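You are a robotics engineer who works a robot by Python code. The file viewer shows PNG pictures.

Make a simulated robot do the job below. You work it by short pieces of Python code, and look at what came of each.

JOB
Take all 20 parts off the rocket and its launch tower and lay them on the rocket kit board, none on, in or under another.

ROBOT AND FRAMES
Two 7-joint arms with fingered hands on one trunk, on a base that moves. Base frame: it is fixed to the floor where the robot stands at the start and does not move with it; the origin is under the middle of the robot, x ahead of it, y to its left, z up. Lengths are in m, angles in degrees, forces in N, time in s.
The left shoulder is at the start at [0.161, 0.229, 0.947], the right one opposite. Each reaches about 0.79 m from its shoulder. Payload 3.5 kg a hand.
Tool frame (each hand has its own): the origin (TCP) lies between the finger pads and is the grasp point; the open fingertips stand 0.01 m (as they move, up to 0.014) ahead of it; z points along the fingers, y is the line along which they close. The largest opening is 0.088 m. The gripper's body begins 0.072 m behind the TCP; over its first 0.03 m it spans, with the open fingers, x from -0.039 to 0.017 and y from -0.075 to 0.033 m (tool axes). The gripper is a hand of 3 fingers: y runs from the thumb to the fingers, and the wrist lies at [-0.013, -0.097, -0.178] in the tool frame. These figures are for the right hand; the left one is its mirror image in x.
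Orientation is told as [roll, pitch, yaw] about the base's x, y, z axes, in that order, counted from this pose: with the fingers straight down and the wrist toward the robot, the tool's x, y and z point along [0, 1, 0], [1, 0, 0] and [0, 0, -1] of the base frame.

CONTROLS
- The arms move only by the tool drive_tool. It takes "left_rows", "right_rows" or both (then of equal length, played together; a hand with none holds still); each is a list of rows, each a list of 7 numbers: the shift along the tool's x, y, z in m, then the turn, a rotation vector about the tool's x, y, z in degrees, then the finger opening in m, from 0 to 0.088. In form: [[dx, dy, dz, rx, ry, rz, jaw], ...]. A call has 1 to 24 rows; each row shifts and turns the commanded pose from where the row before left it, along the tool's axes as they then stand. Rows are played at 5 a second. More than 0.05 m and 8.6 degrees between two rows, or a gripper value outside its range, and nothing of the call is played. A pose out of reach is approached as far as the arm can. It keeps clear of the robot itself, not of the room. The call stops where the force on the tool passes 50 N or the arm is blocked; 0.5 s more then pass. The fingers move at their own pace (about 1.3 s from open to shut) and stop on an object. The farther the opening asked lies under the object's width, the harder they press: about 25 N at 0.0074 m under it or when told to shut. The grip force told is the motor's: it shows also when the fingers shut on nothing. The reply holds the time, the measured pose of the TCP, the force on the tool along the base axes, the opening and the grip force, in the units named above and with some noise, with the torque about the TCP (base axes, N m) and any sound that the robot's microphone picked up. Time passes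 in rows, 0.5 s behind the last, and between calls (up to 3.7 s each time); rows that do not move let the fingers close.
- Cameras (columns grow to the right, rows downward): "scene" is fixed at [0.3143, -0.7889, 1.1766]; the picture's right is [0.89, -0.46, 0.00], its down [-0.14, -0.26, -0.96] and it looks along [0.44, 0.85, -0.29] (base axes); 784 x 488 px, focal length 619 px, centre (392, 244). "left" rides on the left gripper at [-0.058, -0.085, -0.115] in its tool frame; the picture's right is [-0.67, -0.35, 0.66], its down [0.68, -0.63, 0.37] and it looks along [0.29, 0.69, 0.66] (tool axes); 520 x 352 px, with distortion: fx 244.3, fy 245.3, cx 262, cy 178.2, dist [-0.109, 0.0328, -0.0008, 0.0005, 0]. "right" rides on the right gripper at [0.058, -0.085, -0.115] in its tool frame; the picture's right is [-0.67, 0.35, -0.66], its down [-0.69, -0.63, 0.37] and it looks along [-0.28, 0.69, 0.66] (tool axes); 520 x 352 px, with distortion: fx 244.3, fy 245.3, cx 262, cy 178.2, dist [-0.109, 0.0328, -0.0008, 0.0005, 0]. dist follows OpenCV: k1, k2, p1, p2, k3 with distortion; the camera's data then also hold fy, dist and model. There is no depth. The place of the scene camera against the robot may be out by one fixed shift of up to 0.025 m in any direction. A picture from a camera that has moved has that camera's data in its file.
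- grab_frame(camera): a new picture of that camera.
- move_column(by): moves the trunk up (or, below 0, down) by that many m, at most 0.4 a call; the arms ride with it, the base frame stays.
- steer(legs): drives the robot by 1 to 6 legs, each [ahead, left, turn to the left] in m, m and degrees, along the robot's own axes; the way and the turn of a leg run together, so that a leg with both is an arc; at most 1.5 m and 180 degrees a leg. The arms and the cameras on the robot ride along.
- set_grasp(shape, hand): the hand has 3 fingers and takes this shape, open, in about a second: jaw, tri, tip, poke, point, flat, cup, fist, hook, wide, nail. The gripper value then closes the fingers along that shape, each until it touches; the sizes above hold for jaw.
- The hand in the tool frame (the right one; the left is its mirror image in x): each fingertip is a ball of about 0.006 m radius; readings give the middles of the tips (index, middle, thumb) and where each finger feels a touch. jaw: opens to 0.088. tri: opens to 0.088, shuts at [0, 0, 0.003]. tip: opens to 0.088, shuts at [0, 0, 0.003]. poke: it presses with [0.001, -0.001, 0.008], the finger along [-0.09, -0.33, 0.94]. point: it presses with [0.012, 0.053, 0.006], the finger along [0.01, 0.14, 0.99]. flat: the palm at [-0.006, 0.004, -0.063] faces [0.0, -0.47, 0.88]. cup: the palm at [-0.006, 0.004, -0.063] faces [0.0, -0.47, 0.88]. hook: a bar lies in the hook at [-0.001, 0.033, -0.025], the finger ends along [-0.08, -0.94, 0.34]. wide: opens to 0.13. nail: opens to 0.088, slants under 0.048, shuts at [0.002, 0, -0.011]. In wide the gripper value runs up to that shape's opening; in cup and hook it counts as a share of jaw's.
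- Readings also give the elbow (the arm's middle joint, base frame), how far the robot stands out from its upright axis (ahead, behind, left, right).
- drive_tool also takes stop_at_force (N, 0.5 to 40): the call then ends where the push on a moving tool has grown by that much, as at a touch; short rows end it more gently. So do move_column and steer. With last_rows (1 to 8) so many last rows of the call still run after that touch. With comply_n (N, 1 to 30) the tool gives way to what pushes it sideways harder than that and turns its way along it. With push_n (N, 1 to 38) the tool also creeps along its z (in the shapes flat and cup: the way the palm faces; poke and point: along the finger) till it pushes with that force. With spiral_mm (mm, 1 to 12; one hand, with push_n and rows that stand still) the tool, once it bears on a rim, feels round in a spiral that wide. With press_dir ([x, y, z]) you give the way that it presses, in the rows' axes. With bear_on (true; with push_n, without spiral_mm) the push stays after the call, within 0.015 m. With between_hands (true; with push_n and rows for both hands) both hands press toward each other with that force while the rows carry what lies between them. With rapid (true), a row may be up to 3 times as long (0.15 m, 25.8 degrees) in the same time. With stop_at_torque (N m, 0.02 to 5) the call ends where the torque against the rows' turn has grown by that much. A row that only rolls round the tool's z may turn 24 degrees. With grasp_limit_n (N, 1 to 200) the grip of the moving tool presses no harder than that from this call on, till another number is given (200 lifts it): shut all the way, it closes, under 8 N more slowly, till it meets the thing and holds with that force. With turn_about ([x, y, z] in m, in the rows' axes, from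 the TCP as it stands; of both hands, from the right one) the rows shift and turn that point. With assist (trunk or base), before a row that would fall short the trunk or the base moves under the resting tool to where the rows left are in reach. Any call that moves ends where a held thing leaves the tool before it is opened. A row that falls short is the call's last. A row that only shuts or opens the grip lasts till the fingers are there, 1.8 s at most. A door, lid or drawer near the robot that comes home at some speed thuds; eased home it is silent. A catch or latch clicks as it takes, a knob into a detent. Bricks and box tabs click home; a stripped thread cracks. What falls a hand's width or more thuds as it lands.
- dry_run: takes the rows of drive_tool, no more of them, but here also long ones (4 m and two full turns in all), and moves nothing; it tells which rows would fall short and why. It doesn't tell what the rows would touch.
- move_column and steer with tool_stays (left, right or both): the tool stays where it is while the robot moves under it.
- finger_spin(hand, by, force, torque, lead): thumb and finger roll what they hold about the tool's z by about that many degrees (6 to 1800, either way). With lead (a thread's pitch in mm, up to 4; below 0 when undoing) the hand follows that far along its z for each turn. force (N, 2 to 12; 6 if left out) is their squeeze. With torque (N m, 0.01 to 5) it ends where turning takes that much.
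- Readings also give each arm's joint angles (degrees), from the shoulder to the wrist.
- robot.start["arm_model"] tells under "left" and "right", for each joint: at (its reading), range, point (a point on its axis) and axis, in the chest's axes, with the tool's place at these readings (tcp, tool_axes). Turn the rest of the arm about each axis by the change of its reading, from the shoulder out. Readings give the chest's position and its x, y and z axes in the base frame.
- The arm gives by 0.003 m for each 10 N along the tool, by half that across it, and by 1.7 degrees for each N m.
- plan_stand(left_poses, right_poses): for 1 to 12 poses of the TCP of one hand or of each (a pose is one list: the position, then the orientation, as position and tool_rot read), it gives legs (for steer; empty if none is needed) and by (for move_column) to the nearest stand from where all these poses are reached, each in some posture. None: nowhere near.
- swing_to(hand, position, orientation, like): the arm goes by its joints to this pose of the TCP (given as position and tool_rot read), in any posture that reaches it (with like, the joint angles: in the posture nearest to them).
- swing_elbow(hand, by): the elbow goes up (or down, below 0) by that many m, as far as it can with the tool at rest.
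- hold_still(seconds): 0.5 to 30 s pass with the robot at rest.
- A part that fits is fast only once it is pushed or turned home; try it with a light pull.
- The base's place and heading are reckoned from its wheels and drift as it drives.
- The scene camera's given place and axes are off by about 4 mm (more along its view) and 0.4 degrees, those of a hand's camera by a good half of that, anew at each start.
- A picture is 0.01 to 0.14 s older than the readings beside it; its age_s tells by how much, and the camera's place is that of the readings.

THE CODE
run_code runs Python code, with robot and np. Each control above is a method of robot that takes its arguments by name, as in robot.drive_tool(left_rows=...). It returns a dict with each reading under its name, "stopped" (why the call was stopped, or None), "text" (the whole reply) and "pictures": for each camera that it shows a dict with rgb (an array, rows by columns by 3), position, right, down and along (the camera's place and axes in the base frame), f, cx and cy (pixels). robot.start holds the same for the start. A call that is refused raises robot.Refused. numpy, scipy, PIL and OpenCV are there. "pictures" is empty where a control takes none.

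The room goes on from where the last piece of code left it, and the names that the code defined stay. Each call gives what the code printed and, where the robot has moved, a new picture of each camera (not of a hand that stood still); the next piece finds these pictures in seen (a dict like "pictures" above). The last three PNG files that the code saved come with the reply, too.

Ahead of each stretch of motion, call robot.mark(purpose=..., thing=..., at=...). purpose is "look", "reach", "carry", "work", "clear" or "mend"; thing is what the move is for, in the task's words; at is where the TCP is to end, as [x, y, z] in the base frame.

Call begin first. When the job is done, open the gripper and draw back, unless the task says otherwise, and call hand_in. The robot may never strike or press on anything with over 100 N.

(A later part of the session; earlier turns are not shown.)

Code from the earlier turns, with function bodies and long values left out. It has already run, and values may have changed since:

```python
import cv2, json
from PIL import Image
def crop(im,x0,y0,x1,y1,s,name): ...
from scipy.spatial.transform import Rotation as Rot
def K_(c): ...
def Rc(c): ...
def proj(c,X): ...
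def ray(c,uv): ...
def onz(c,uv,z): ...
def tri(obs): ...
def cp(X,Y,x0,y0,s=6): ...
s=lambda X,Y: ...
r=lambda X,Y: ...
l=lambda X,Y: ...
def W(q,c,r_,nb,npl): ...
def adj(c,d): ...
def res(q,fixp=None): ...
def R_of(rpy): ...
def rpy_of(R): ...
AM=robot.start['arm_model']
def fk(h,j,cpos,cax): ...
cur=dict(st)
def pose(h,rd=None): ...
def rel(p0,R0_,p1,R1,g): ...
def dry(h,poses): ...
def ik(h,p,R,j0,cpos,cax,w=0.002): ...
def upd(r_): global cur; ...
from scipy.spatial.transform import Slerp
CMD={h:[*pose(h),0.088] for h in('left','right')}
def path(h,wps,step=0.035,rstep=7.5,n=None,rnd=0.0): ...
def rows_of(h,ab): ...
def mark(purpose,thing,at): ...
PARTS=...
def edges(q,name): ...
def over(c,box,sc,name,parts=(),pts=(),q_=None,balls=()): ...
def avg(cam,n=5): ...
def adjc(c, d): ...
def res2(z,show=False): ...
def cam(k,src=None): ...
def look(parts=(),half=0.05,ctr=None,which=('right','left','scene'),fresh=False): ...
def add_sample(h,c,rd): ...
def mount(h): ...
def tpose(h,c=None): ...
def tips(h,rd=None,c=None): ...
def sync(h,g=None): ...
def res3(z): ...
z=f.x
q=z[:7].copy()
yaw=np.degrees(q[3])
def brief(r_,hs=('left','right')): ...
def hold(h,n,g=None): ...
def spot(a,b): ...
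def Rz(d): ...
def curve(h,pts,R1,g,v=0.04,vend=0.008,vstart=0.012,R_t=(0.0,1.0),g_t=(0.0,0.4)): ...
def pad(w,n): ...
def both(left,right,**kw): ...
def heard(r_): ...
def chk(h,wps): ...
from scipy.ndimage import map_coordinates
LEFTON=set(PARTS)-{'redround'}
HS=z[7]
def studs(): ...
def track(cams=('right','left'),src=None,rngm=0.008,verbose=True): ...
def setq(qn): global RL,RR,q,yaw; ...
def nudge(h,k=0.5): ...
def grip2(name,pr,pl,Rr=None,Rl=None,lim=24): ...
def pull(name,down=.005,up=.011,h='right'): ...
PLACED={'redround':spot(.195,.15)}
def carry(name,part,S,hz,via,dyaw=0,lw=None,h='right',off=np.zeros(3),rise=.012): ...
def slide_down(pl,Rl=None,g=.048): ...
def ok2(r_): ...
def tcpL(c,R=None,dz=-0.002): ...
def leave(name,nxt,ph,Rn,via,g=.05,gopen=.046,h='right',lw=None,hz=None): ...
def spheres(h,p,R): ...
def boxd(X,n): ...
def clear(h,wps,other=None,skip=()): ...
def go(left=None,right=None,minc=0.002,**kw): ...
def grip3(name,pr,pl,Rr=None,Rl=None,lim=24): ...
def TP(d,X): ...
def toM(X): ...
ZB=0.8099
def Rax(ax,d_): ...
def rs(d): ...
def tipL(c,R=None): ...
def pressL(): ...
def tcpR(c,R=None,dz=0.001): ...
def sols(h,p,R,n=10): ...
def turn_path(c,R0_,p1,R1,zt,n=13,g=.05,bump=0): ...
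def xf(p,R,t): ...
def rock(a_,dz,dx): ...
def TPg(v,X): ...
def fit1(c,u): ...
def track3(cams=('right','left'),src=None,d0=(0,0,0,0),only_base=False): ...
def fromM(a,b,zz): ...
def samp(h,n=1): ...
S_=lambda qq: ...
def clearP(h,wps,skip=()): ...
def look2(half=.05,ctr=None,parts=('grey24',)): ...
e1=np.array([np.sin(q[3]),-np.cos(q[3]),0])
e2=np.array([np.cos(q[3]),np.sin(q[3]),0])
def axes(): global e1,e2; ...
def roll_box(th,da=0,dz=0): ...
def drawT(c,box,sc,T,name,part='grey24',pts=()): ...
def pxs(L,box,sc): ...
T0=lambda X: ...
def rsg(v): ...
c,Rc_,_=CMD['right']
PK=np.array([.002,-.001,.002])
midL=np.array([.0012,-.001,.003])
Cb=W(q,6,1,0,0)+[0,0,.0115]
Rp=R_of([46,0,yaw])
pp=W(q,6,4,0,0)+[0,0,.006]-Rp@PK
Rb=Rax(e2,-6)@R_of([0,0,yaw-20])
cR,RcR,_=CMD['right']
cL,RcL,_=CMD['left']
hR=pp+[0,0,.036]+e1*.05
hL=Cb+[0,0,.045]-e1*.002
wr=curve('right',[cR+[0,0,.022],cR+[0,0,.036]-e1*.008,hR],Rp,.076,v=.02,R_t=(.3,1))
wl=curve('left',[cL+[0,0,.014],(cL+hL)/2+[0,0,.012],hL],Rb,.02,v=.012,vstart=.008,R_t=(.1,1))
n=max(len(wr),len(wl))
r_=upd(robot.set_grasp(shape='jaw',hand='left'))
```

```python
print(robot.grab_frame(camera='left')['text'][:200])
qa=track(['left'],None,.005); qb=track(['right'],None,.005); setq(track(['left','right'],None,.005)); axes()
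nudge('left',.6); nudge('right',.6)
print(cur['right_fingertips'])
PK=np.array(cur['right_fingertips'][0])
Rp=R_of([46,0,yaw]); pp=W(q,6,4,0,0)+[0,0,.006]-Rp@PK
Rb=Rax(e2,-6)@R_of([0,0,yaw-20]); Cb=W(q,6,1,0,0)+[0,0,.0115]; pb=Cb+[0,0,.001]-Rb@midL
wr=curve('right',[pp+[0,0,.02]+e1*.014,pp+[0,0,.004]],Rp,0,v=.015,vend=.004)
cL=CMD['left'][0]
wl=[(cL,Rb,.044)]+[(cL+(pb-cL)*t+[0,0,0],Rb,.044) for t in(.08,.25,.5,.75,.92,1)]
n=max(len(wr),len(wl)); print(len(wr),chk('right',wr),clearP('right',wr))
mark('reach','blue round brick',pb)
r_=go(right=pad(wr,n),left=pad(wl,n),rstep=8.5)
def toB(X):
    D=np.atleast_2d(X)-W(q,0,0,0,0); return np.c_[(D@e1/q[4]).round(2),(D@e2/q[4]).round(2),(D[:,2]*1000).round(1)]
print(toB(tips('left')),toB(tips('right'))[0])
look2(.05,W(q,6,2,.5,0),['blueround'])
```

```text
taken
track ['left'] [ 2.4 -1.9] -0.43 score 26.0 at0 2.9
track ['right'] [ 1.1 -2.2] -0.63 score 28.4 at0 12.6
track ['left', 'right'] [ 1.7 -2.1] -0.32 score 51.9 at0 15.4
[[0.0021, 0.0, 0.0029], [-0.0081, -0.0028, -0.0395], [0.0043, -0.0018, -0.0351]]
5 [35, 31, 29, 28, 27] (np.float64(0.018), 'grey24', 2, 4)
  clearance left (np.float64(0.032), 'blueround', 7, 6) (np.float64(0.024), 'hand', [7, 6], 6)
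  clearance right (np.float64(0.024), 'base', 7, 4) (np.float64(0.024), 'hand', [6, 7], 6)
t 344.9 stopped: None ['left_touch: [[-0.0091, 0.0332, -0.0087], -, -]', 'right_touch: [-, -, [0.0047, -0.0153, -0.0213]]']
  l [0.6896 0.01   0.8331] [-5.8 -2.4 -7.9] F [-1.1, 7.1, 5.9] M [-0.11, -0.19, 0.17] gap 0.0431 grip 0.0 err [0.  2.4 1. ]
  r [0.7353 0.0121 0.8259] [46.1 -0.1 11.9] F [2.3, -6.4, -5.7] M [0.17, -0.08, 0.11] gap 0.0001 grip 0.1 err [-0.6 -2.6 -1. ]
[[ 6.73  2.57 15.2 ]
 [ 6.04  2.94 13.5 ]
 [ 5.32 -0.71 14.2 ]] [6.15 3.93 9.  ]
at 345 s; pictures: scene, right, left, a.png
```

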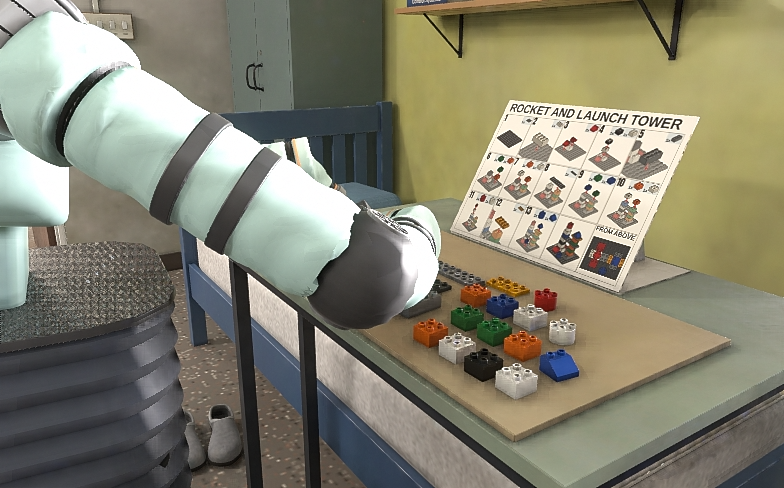

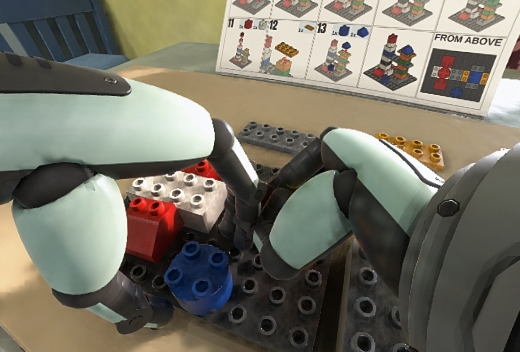

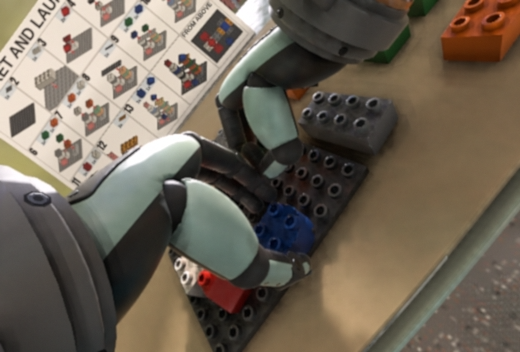

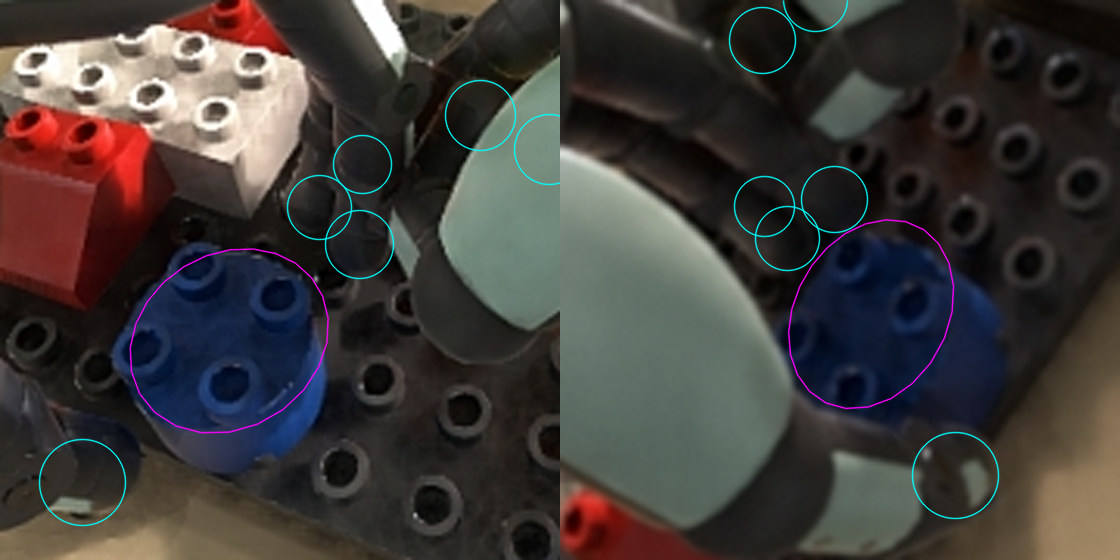

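```python
cR,RcR,_=CMD['right']; cL,RcL,_=CMD['left']
pp=W(q,6,5,0,0)+[0,0,.006]-Rp@PK
mark('work','base plate, hold it down',pp)
wr=[(cR+[0,0,.003]+e1*.003+e2*.003,Rp,0),(pp+[0,0,.007]+e1*.002-e2*.003,Rp,0)]+[(pp+[0,0,z_],Rp,0) for z_ in(.005,.001,-.003,-.006)]
wl=pad([(cL,RcL,.044),(cL,RcL,.044),(cL-[0,0,.001],RcL,.042)],len(wr))
r_=go(right=wr,left=wl)
print(toB(tips('left')),toB(tips('right'))[0]); qa=track(['left','right'],None,.004)
look2(.05,W(q,6,2,.5,0),['blueround'])
```

```text
t 346.7 stopped: None []
  l [0.6904 0.0071 0.8306] [-5.5 -2.2 -8.3] F [-0.4, 1.8, 2.1] M [-0.03, -0.1, 0.02] gap 0.0411 grip 0.1 err [ 0.8 -0.4 -0.5]
  r [0.7516 0.018  0.8212] [46.2 -0.3 11.8] F [1.9, -0.6, 12.7] M [0.33, -0.15, -0.1] gap 0.0001 grip 0.0 err [0.2 0.1 4.3]
[[ 7.03  2.53 11.8 ]
 [ 6.22  2.88 10.8 ]
 [ 5.49 -0.52 10.9 ]] [6.04 4.95 4.7 ]
track ['left', 'right'] [-0.7  0.4] -0.34 score 25.4 at0 22.2
at 347 s; pictures: scene, right, a.png
```

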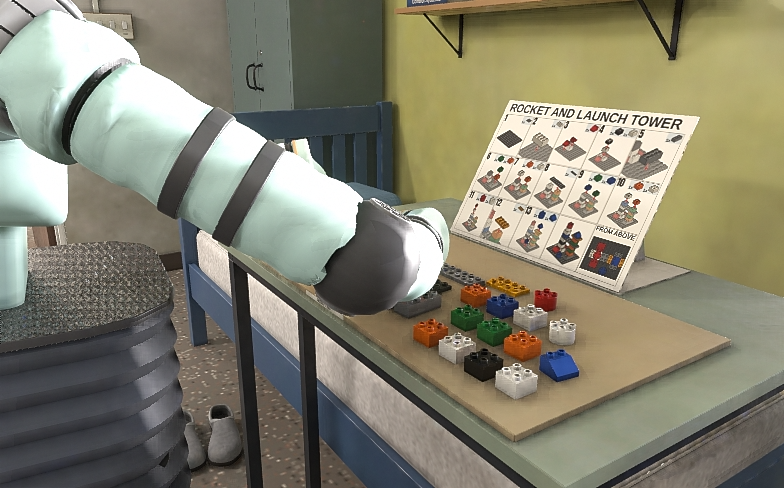

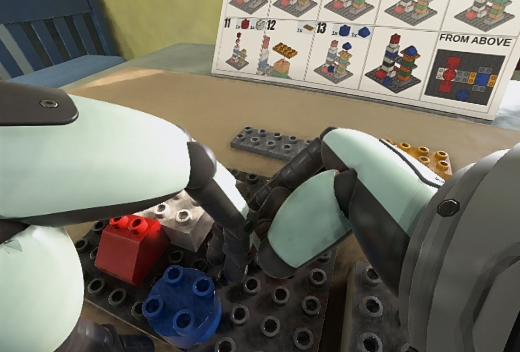

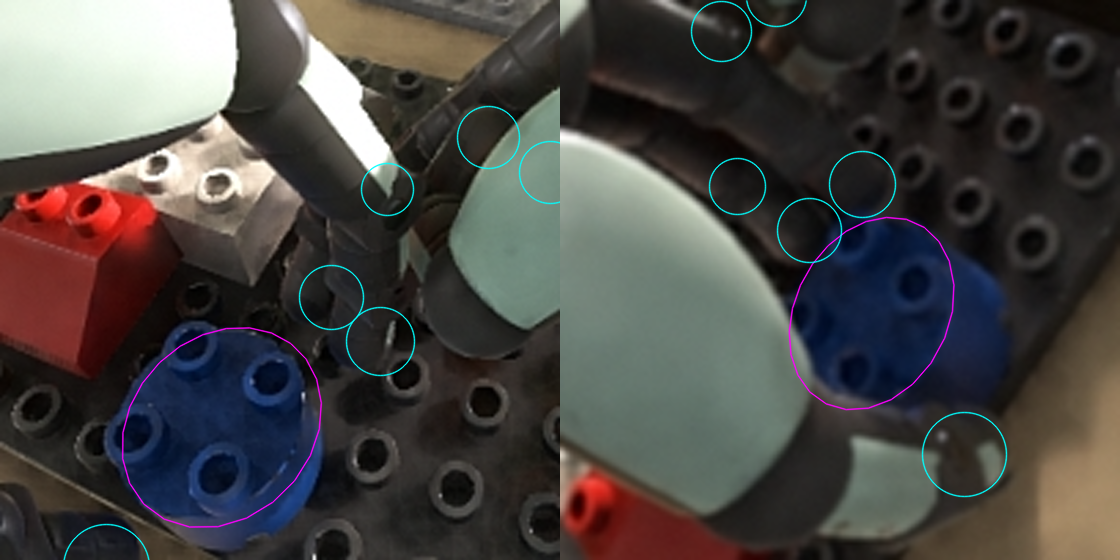

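```python
for i in range(3):
    samp('right',1); print('   L',cur['left_force'],cur.get('left_mean force'),cur.get('left_touch'))
```

```text
347.2 [1.9, 0.7, 5.8] [1.59, -0.27, 9.53] 0.0001 0.1 [[1.9, -1.1, 2.0], [-8.1, -2.8, -39.5], [5.1, -3.3, -34.7]] [[-0.0017, 0.0015, 0.0075], None, None] [0.7513, 0.016, 0.8228]
   L [-0.5, 0.0, -0.1] [-0.84, 0.83, 0.63] [[-0.0091, 0.0332, -0.0087], None, None]
347.7 [1.8, -0.8, 13.7] [1.35, -0.64, 9.37] 0.0001 0.2 [[1.9, -1.1, 2.0], [-8.1, -2.8, -39.5], [5.1, -3.3, -34.7]] None [0.7513, 0.016, 0.8228]
   L [0.4, 0.8, 0.1] [-0.47, 1.01, 1.08] [[-0.0091, 0.0332, -0.0087], None, None]
348.2 [1.3, 0.2, 5.6] [1.64, -0.37, 9.29] 0.0001 0.1 [[1.9, -1.1, 2.0], [-8.1, -2.8, -39.5], [5.1, -3.3, -34.7]] [[-0.0012, 0.0019, 0.0072], None, None] [0.7513, 0.016, 0.8228]
   L [0.3, -0.4, -0.2] [-0.48, 0.95, 0.66] [[-0.0091, 0.0332, -0.0087], None, None]
at 348 s; pictures: scene
```

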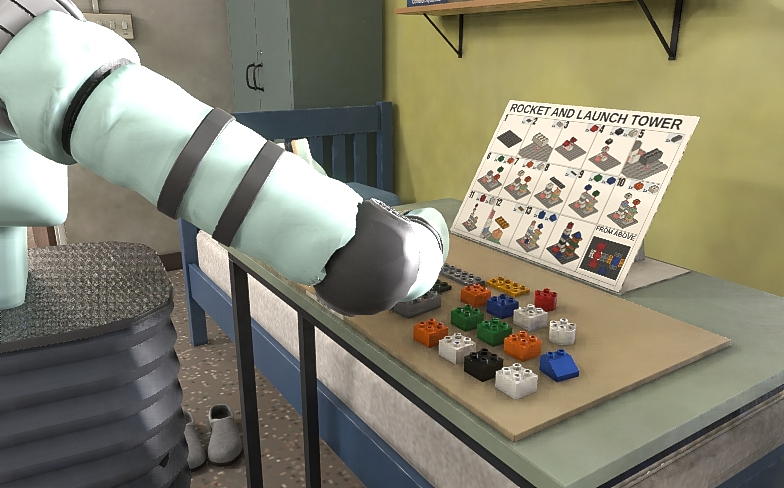

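```python
def samp(hs,n=1):
    for i in range(n):
        r_=upd(robot.hold_still(seconds=.5))
        for h in hs.split():
            ft=np.array(r_[h+'_fingertips']); print(r_['time'],h[0],r_[h+'_force'],r_.get(h+'_mean force'),r_[h+'_finger_gap'],r_[h+'_grasp_force'],(ft*1000).round(1).tolist(),r_.get(h+'_touch'))
cR,RcR,_=CMD['right']; cL,RcL,_=CMD['left']
pl2=cL-e1*.0025-e2*.0012+[0,0,.0005]
mark('reach','blue round brick',pl2)
r_=go(right=[(cR-[0,0,z_],Rp,0) for z_ in(.001,.003,.004,.004)],left=[(pl2,RcL,.036),(pl2,RcL,.023),(pl2,RcL,.023),(pl2,RcL,.023)],grasp_limit_n=24)
print(toB(tips('left')),toB(tips('right'))[0])
samp('left right',2)
look2(.05,W(q,6,2,.5,0),['blueround'])
```

```text
t 349.4 stopped: None []
  l [0.6878 0.0095 0.8316] [-5.6 -2.1 -8.3] F [-0.4, 0.5, 3.1] M [0.01, 0.04, 0.02] gap 0.0259 grip 13.1 err [-0.1 -0.3  0. ]
  r [0.7525 0.0157 0.8206] [46.2 -0.5 11.6] F [4.6, -5.1, 28.1] M [0.61, -0.23, -0.38] gap 0.0001 grip 0.1 err [ 1.1 -2.1  7.7]
[[ 6.63  1.9  12.9 ]
 [ 5.76  2.22 12.9 ]
 [ 5.63 -0.1  13.5 ]] [6.2  4.97 4.2 ]
349.9 l [-1.1, -1.1, 0.3] [-1.51, -1.37, 1.31] 0.0208 4.3 [[-4.7, 11.0, 1.8], [9.7, 16.9, 3.5], [-1.8, -13.1, 1.0]] [None, [0.0104, 0.0145, 0.003], [0.0, -0.0113, 0.0014]]
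349.9 r [2.7, 1.1, 9.5] [5.18, -2.66, 19.33] 0.0001 0.0 [[1.9, -1.1, 2.0], [-8.1, -2.8, -39.5], [5.1, -3.3, -34.7]] [[-0.0017, 0.0009, 0.0059], None, None]
350.4 l [-0.4, -2.1, 3.4] [0.23, -1.96, 1.76] 0.0215 0.9 [[-5.3, 14.8, 3.0], [9.7, 16.9, 3.5], [-1.1, -16.8, 1.6]] None
350.4 r [4.1, -7.7, 26.5] [4.06, -3.41, 18.51] 0.0001 0.1 [[1.9, -1.1, 2.0], [-8.1, -2.8, -39.5], [5.1, -3.3, -34.7]] None
at 350 s; pictures: scene, left, a.png
```

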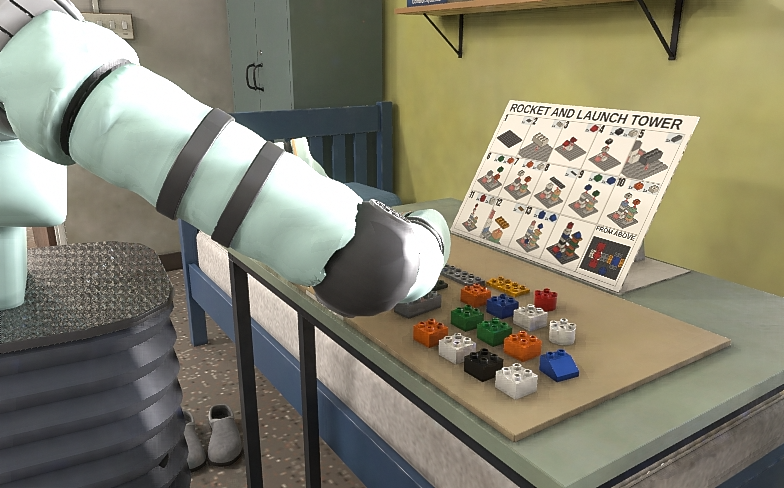

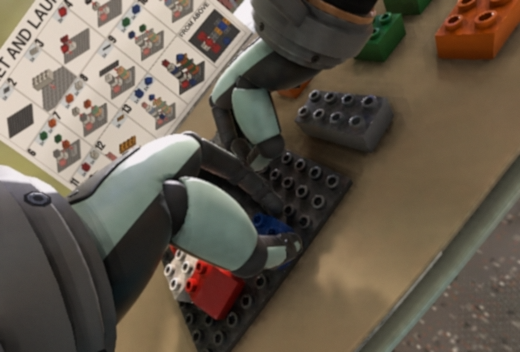

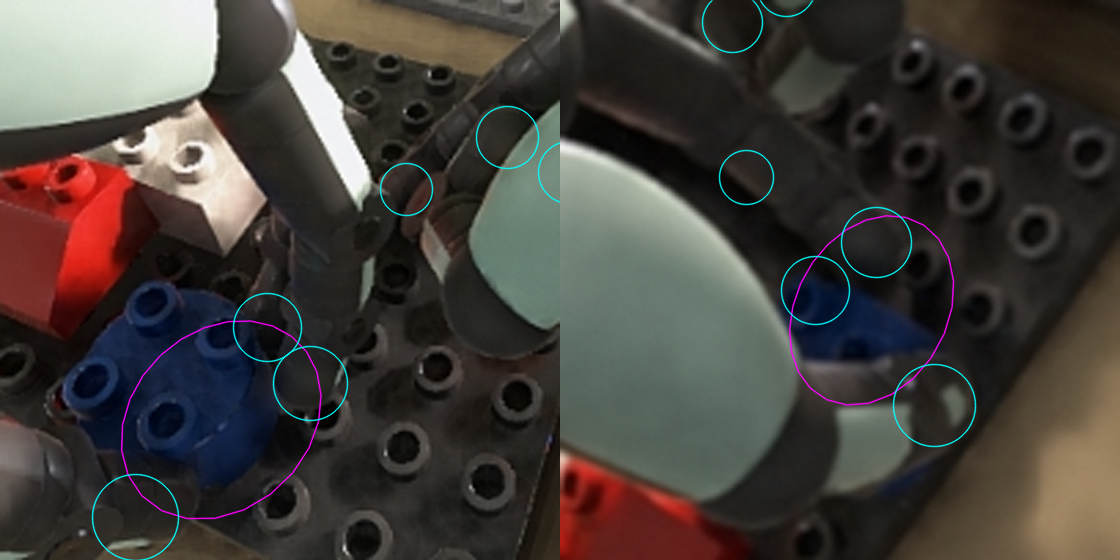

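```python
old=np.array(Image.open('scene.png').convert('RGB')).astype(float)
now=avg('scene',8); nw=cv2.resize(now['rgb'],None,fx=2,fy=2,interpolation=cv2.INTER_CUBIC).astype(float)
bx=(800,500,1200,820)
A_=old[bx[1]:bx[3],bx[0]:bx[2]]; B_=nw[bx[1]:bx[3],bx[0]:bx[2]]
D_=np.clip(np.abs(A_-B_)*4,0,255)
Image.fromarray(cv2.resize(np.hstack([A_,B_,D_]).astype(np.uint8),None,fx=1.5,fy=1.5,interpolation=cv2.INTER_CUBIC)).save('a.png')
q_sv=q.copy()
def trackw(cams=('left','right'),piv=None,angs=np.arange(-16,17,2)):
    """coarse search over turning about a pivot, then the usual fit"""
    global q
    q0=q.copy(); src={k:avg(k,2) for k in cams}; best=None
    import io,contextlib
    for a_ in angs:
        qq=q0.copy(); qq[:2]=(piv+Rz(a_)@(np.r_[q0[:2],piv[2]]-piv))[:2]; qq[3]+=np.radians(a_); q=qq
        f=io.StringIO()
        with contextlib.redirect_stdout(f): qn=track(cams,src,.002)
        sc=float(f.getvalue().split('score')[1].split()[0])
        if best is None or sc>best[0]: best=(sc,a_,qn)
    q=q0; print(best[:2]); return best[2]
qn=trackw(piv=tips('right')[0],angs=np.arange(-14,1,1.5)); setq(qn); axes(); print('drift',(q[:2]-z[:2])*1000,np.degrees(q[3]-z[3]))
print(toB(tips('left')),toB(tips('right'))[0])
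Pn={k:avg(k,3) for k in('left','right')}
a=over(cam('left',Pn),(160,100,420,352),3,None,['base','blueround','white24']); b=over(cam('right',Pn),(60,100,400,352),3,None,['base','blueround','white24'])
Image.fromarray(np.hstack([a,b])).save('b.png')
```

```text
(20.0, np.float64(-5.0))
drift [12.57262572  1.27325686] 3.328784535983254
[[ 6.39  1.62 14.3 ]
 [ 5.54  2.06 12.5 ]
 [ 5.48 -0.19 14.1 ]] [5.99 4.92 3.9 ]
at 350 s; pictures: a.png, b.png
```

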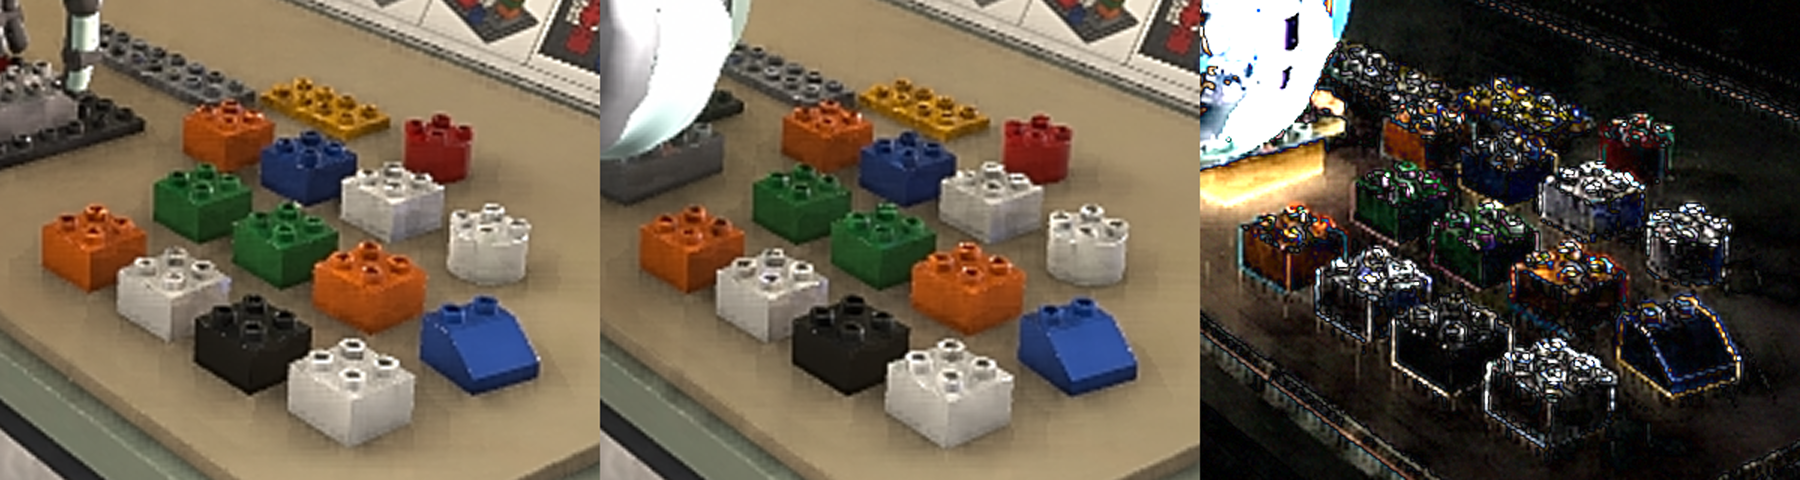

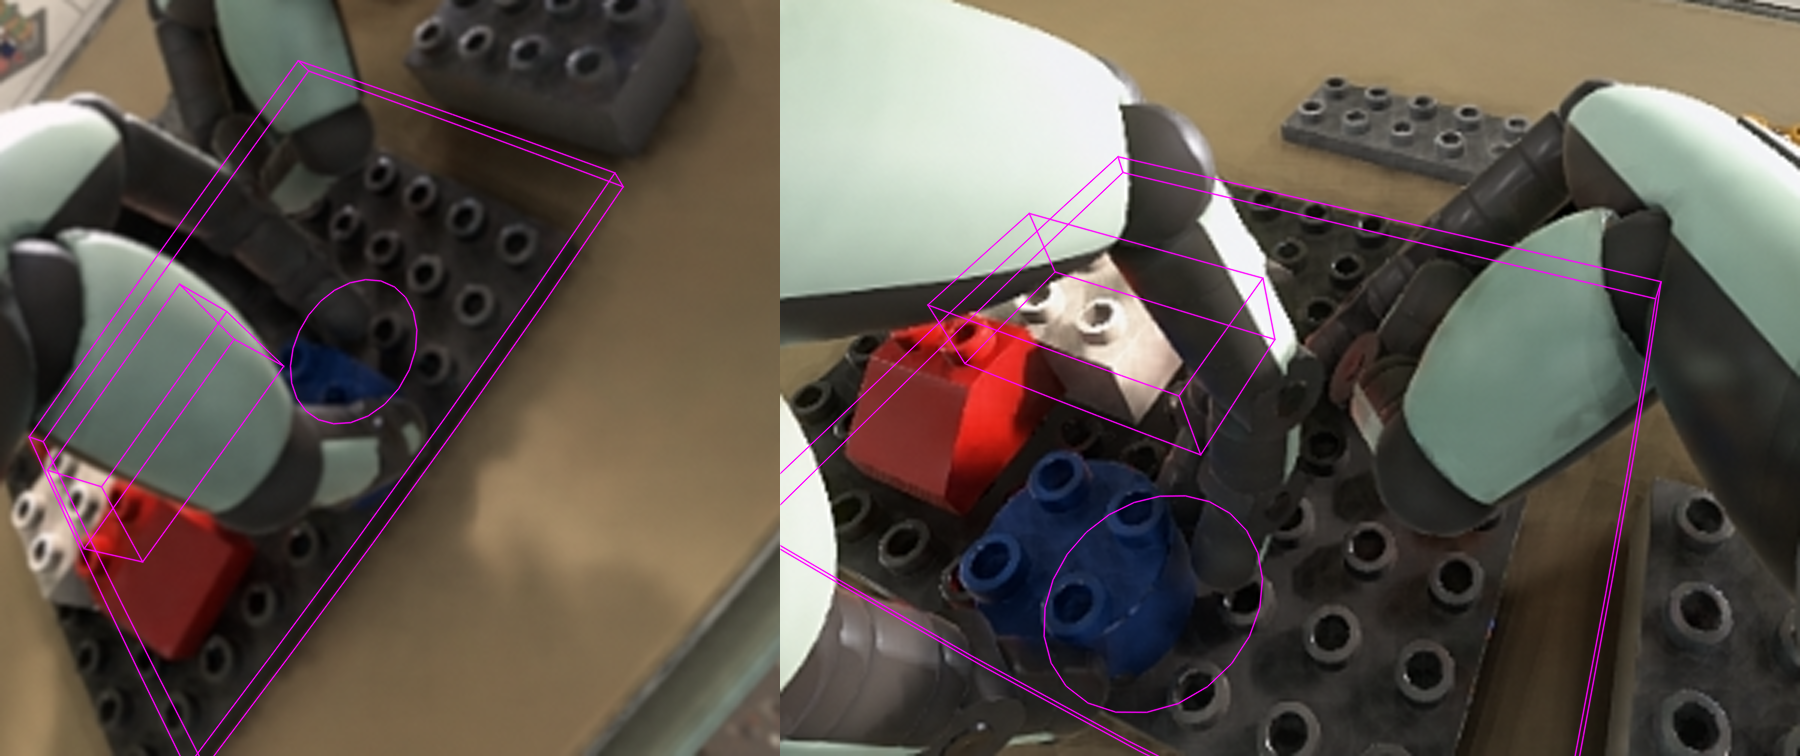

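```python
def fitplate(src,cams=('left','right'),xs=(-.012,.0121),ys=(-.012,.0121),angs=(-12,12.1),ctr=None,step=.002):
    S=np.array(studs()); cs=[cam(k,src) for k in cams]; q0=q.copy() if ctr is None else ctr.copy()
    G=[cv2.GaussianBlur(np.log(c['rgb'].max(2).astype(np.float32)+15),(0,0),.6) for c in cs]
    a=np.linspace(0,2*np.pi,8,endpoint=False); ring=np.c_[np.cos(a),np.sin(a),0*a]; offs=np.r_[ring*.0039,ring[::4]*.0008]
    res=[]
    for t in np.arange(*angs,1.5):
        qq=q0.copy(); qq[3]+=np.radians(t)
        E1=np.array([np.sin(qq[3]),-np.cos(qq[3]),0]); E2=np.array([np.cos(qq[3]),np.sin(qq[3]),0])
        X=qq[:3]+np.outer(S[:,0]-5,E1)*qq[4]+np.outer(S[:,1]-4,E2)*qq[4]+np.outer(S[:,2]*qq[5]+S[:,3]*qq[6]+HS,[0,0,1])
        for x in np.arange(*xs,step):
            for y in np.arange(*ys,step):
                XX=((X+[x,y,0])[:,None]+offs).reshape(-1,3); s_=0
                for c,g in zip(cs,G):
                    uv=proj(c,XX); v=map_coordinates(g,[uv[:,1],uv[:,0]],order=1,mode='nearest').reshape(len(X),-1)
                    s_+=np.clip(np.sort(v[:,:8],1)[:,2]-v[:,8:].mean(1),0,.6).sum()
                res.append((s_,x,y,t))
    res.sort(reverse=True); print([(round(s_,1),round(x*1e3),round(y*1e3),t) for s_,x,y,t in res[:5]])
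    s_,x,y,t=res[0]; qq=q0.copy(); qq[0]+=x; qq[1]+=y; qq[3]+=np.radians(t); return qq
qq=q.copy(); qq[:2]-=e1[:2]*q[4]; setq(qq); setq(track(['left','right'],Pn,.003)); axes(); print('drift',(q[:2]-z[:2])*1000,np.degrees(q[3]-z[3]))
print(toB(tips('left')),toB(tips('right'))[0])
a=over(cam('left',Pn),(160,100,420,352),3,None,['base','blueround','white24']); b=over(cam('right',Pn),(60,100,400,352),3,None,['base','blueround','white24'])
Image.fromarray(np.hstack([a,b])).save('b.png')
```

```text
track ['left', 'right'] [0. 0.] 0.2 score 25.9 at0 25.7
drift [ 9.70598048 16.78523251] 3.533112426300484
[[ 7.38  1.61 14.3 ]
 [ 6.53  2.05 12.5 ]
 [ 6.47 -0.19 14.1 ]] [7.   4.91 3.9 ]
at 350 s; pictures: b.png
```

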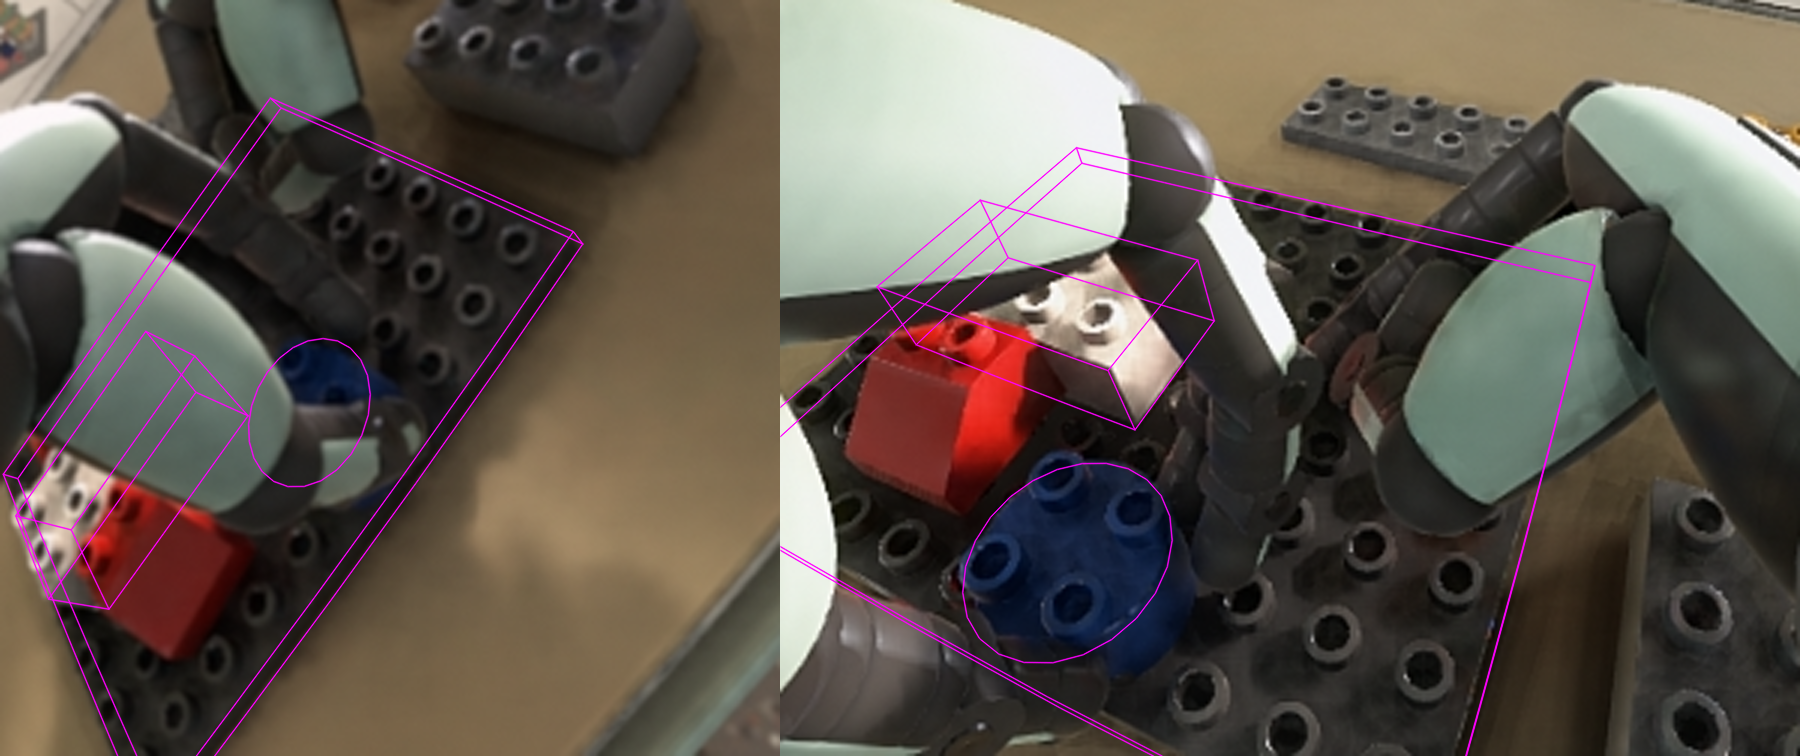

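```python
def shift(A,B,c,hw):
    x,y=int(c[0]),int(c[1]); a=A[y-hw:y+hw,x-hw:x+hw].mean(2).astype(np.float32); b=B[y-hw:y+hw,x-hw:x+hw].mean(2).astype(np.float32)
    M=np.eye(2,3,dtype=np.float32)
    try: cc,M=cv2.findTransformECC(a,b,M,cv2.MOTION_TRANSLATION,(3,60,1e-5),None,5)
    except Exception as e: return None
    return M[:,2].round(2),round(cc,3)
cs=cam('scene',{'scene':now})
for n_,S in PLACED.items():
    uv=proj(cs,np.r_[S[:2],ZB+.01])[0]*2; print(n_,uv.round(0),shift(old,nw,uv,34))
for n_,uv in(('sheet',(1200,400)),('boardcorner',(1030,860)),('boardcornerFR',(1440,685)),('shelf',(1330,80)),('slipper',(445,870)),('tablecorner',(1130,935))):
    print(n_,shift(old,nw,uv,38))
```

```text
redround [1093.  598.] (array([-0.77,  0.45], dtype=float32), 0.938)
whiteround [1125.  661.] (array([-0.84,  0.32], dtype=float32), 0.922)
white6 [1065.  634.] (array([-0.72,  0.39], dtype=float32), 0.911)
blue5 [1011.  610.] (array([-0.77,  0.53], dtype=float32), 0.961)
slope [1120.  726.] (array([-1.41,  0.87], dtype=float32), 0.96)
yellow [1021.  565.] (array([-1.08,  0.43], dtype=float32), 0.953)
orange6 [1053.  692.] (array([-0.82,  1.1 ], dtype=float32), 0.865)
green5 [992. 662.] (array([-1.48,  0.86], dtype=float32), 0.908)
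bridge [902. 537.] (array([24.28, 11.24], dtype=float32), 0.843)
white4 [1041.  762.] (array([-1.21,  0.69], dtype=float32), 0.946)
black3 [977. 726.] (array([-1.3,  0.4], dtype=float32), 0.98)
white2 [919. 693.] (array([-1.24,  0.6 ], dtype=float32), 0.948)
orange4 [867. 664.] (array([-1.3 ,  0.73], dtype=float32), 0.864)
green3 [939. 635.] (array([-1.29,  0.65], dtype=float32), 0.927)
orange2 [956. 589.] (array([-1.03,  0.45], dtype=float32), 0.894)
grey24 [844. 608.] None
sheet (array([0., 0.], dtype=float32), 1.0)
boardcorner (array([-2.51,  1.38], dtype=float32), 0.97)
boardcornerFR (array([-0.45,  1.09], dtype=float32), 0.985)
shelf (array([-0.02,  0.03], dtype=float32), 0.999)
slipper (array([0.02, 0.02], dtype=float32), 1.0)
tablecorner (array([0.14, 0.6 ], dtype=float32), 0.889)
at 350 s; pictures: none, as the robot has not moved
```

```python
import inspect
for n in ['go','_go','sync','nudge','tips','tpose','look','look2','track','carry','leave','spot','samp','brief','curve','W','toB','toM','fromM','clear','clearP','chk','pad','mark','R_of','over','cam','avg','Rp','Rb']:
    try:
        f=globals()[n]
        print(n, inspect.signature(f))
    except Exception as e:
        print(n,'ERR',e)
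print(q, z)
print(PARTS if 'PARTS' in globals() else None)
print(LEFTON)
print(PLACED)
from PIL import Image
ims=[]
for c in ['scene','left','right']:
    r=robot.grab_frame(camera=c)
    p=r['pictures'][c]
    Image.fromarray(p['rgb']).resize((p['rgb'].shape[1]*2,p['rgb'].shape[0]*2),Image.LANCZOS).save(f'/tmp/cur_{c}.png')
```

```text
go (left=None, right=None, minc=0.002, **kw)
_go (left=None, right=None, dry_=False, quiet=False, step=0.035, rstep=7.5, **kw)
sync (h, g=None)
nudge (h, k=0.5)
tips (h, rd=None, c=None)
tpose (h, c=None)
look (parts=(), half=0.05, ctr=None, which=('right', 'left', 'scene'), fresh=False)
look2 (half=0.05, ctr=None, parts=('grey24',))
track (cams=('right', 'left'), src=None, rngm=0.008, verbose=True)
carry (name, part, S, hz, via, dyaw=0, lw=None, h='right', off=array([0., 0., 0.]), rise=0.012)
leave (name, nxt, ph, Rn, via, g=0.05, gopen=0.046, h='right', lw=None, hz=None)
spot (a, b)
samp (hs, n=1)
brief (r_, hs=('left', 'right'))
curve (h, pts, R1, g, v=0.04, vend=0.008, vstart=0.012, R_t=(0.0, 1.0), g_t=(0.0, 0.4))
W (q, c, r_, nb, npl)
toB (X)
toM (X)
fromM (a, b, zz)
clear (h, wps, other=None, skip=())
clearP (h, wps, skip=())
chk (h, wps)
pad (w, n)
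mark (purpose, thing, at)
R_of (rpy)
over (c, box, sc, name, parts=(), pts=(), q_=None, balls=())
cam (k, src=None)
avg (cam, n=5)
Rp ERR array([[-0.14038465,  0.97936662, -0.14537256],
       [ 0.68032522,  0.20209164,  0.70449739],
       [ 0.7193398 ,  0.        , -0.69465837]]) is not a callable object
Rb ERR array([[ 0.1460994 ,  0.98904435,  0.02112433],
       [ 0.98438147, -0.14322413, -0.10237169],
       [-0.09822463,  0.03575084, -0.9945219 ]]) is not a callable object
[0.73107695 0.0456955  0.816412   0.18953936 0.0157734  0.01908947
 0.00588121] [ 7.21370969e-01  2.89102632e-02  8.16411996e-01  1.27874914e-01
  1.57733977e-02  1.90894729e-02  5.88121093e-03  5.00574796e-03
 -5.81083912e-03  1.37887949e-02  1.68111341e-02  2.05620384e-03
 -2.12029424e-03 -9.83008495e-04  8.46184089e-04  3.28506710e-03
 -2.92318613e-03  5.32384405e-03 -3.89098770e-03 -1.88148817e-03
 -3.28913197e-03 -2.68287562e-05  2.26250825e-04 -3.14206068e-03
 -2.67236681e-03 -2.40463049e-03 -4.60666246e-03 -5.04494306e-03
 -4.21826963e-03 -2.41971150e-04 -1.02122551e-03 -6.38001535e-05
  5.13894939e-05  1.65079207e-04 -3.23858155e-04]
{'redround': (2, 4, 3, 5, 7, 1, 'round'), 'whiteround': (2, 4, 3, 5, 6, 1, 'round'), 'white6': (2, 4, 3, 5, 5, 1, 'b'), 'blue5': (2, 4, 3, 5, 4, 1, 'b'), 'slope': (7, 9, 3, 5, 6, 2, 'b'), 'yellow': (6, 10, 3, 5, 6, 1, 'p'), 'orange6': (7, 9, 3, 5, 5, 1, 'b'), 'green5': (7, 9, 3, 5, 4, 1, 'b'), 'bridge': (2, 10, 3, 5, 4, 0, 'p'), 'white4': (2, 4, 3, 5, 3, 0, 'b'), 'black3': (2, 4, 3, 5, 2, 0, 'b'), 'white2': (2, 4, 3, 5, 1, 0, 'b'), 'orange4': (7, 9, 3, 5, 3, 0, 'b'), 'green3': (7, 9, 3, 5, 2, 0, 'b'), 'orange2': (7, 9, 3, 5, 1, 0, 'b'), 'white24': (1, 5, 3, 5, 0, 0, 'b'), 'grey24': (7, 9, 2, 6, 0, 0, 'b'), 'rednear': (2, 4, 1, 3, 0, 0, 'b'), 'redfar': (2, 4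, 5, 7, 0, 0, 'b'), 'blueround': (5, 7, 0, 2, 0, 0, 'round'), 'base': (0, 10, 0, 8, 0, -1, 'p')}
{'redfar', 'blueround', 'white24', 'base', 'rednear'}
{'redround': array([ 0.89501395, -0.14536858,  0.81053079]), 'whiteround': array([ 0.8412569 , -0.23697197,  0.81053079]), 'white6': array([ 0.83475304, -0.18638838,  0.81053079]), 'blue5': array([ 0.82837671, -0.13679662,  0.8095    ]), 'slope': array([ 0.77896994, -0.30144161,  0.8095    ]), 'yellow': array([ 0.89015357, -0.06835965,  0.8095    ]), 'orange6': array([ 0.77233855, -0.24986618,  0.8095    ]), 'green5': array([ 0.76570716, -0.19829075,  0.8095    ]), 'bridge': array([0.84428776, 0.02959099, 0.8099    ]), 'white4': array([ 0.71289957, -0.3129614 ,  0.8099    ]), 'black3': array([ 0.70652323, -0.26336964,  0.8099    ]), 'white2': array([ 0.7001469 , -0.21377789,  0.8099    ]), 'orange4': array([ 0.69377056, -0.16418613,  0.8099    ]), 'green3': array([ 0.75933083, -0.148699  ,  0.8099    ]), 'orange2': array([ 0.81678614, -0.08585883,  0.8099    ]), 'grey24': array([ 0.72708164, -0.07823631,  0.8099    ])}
at 350 s; pictures: cur_scene.png, cur_left.png, cur_right.png
```

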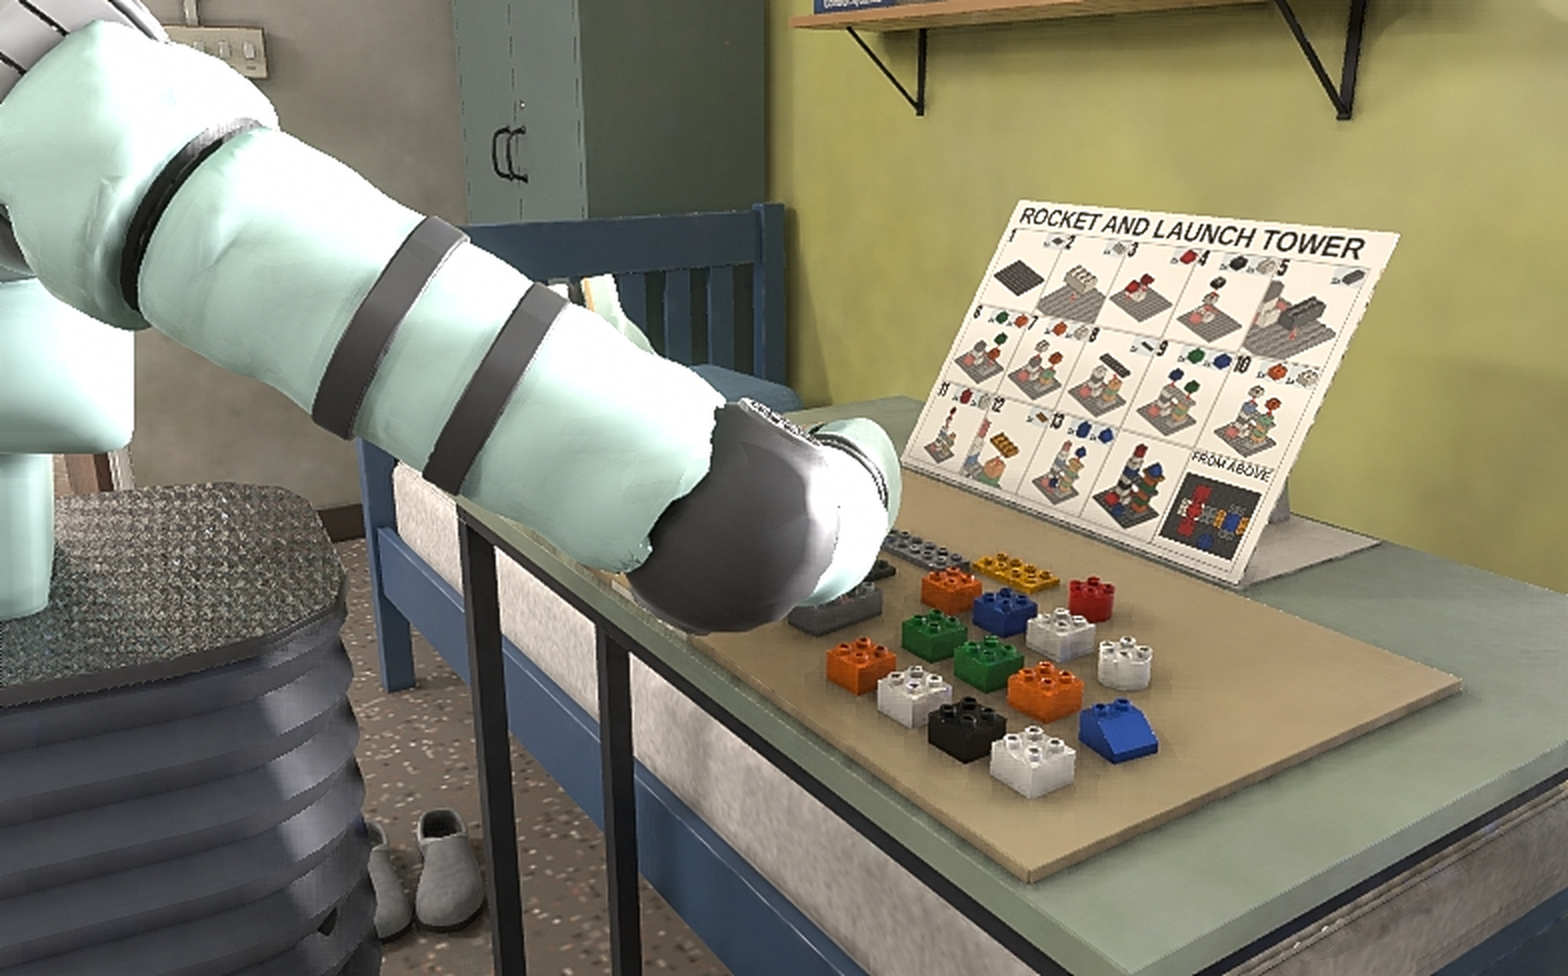

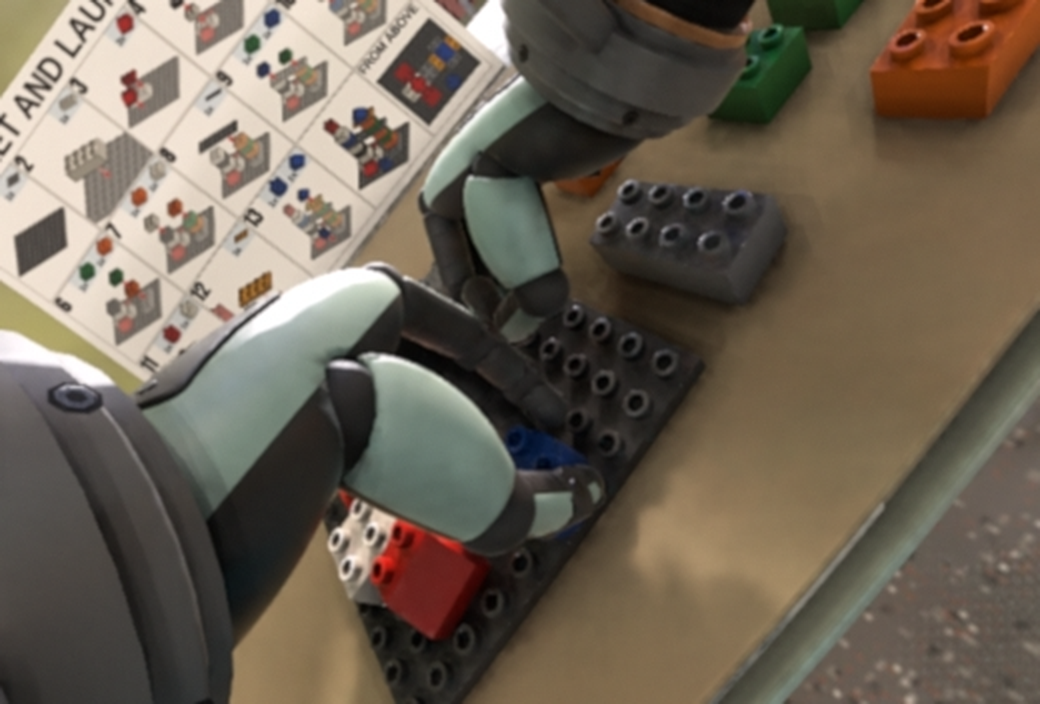

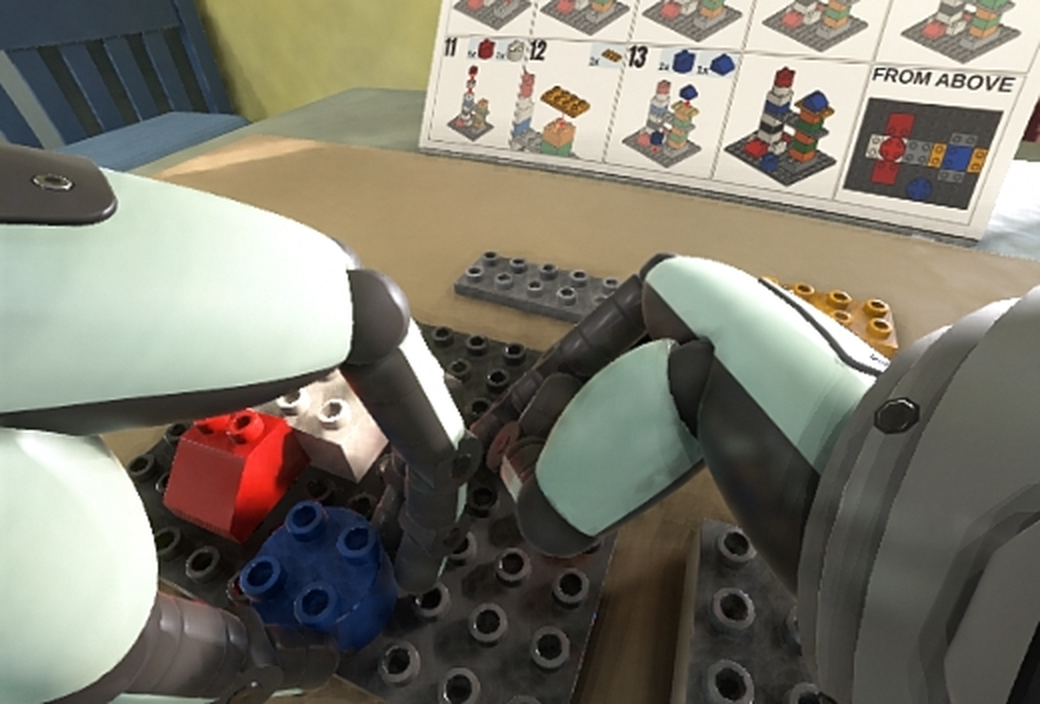

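```python
axes()
cr=avg('right'); cl=avg('left')
tl=tips('left'); tr=tips('right')
print(toB(tl),toB(tr))
studs=[W(q,c+.5,r+.5,0,0)+[0,0,.0046] for c in range(10) for r in range(8)]
over(cr,(40,140,340,352),4,'/tmp/a.png',parts=('blueround','rednear','white24','base'),pts=studs,balls=list(tl)+[tr[0]])
over(cl,(140,120,380,352),4,'/tmp/b.png',parts=('blueround','rednear','white24','base'),pts=studs,balls=list(tl)+[tr[0]])
print(np.degrees(q[3]))
```

```text
[[ 7.38  1.61 14.3 ]
 [ 6.53  2.05 12.5 ]
 [ 6.47 -0.19 14.1 ]] [[ 7.    4.91  3.9 ]
 [ 9.34  4.82 25.4 ]
 [ 8.54  4.77 31.6 ]]
10.859805299275074
at 350 s; pictures: a.png, b.png
```

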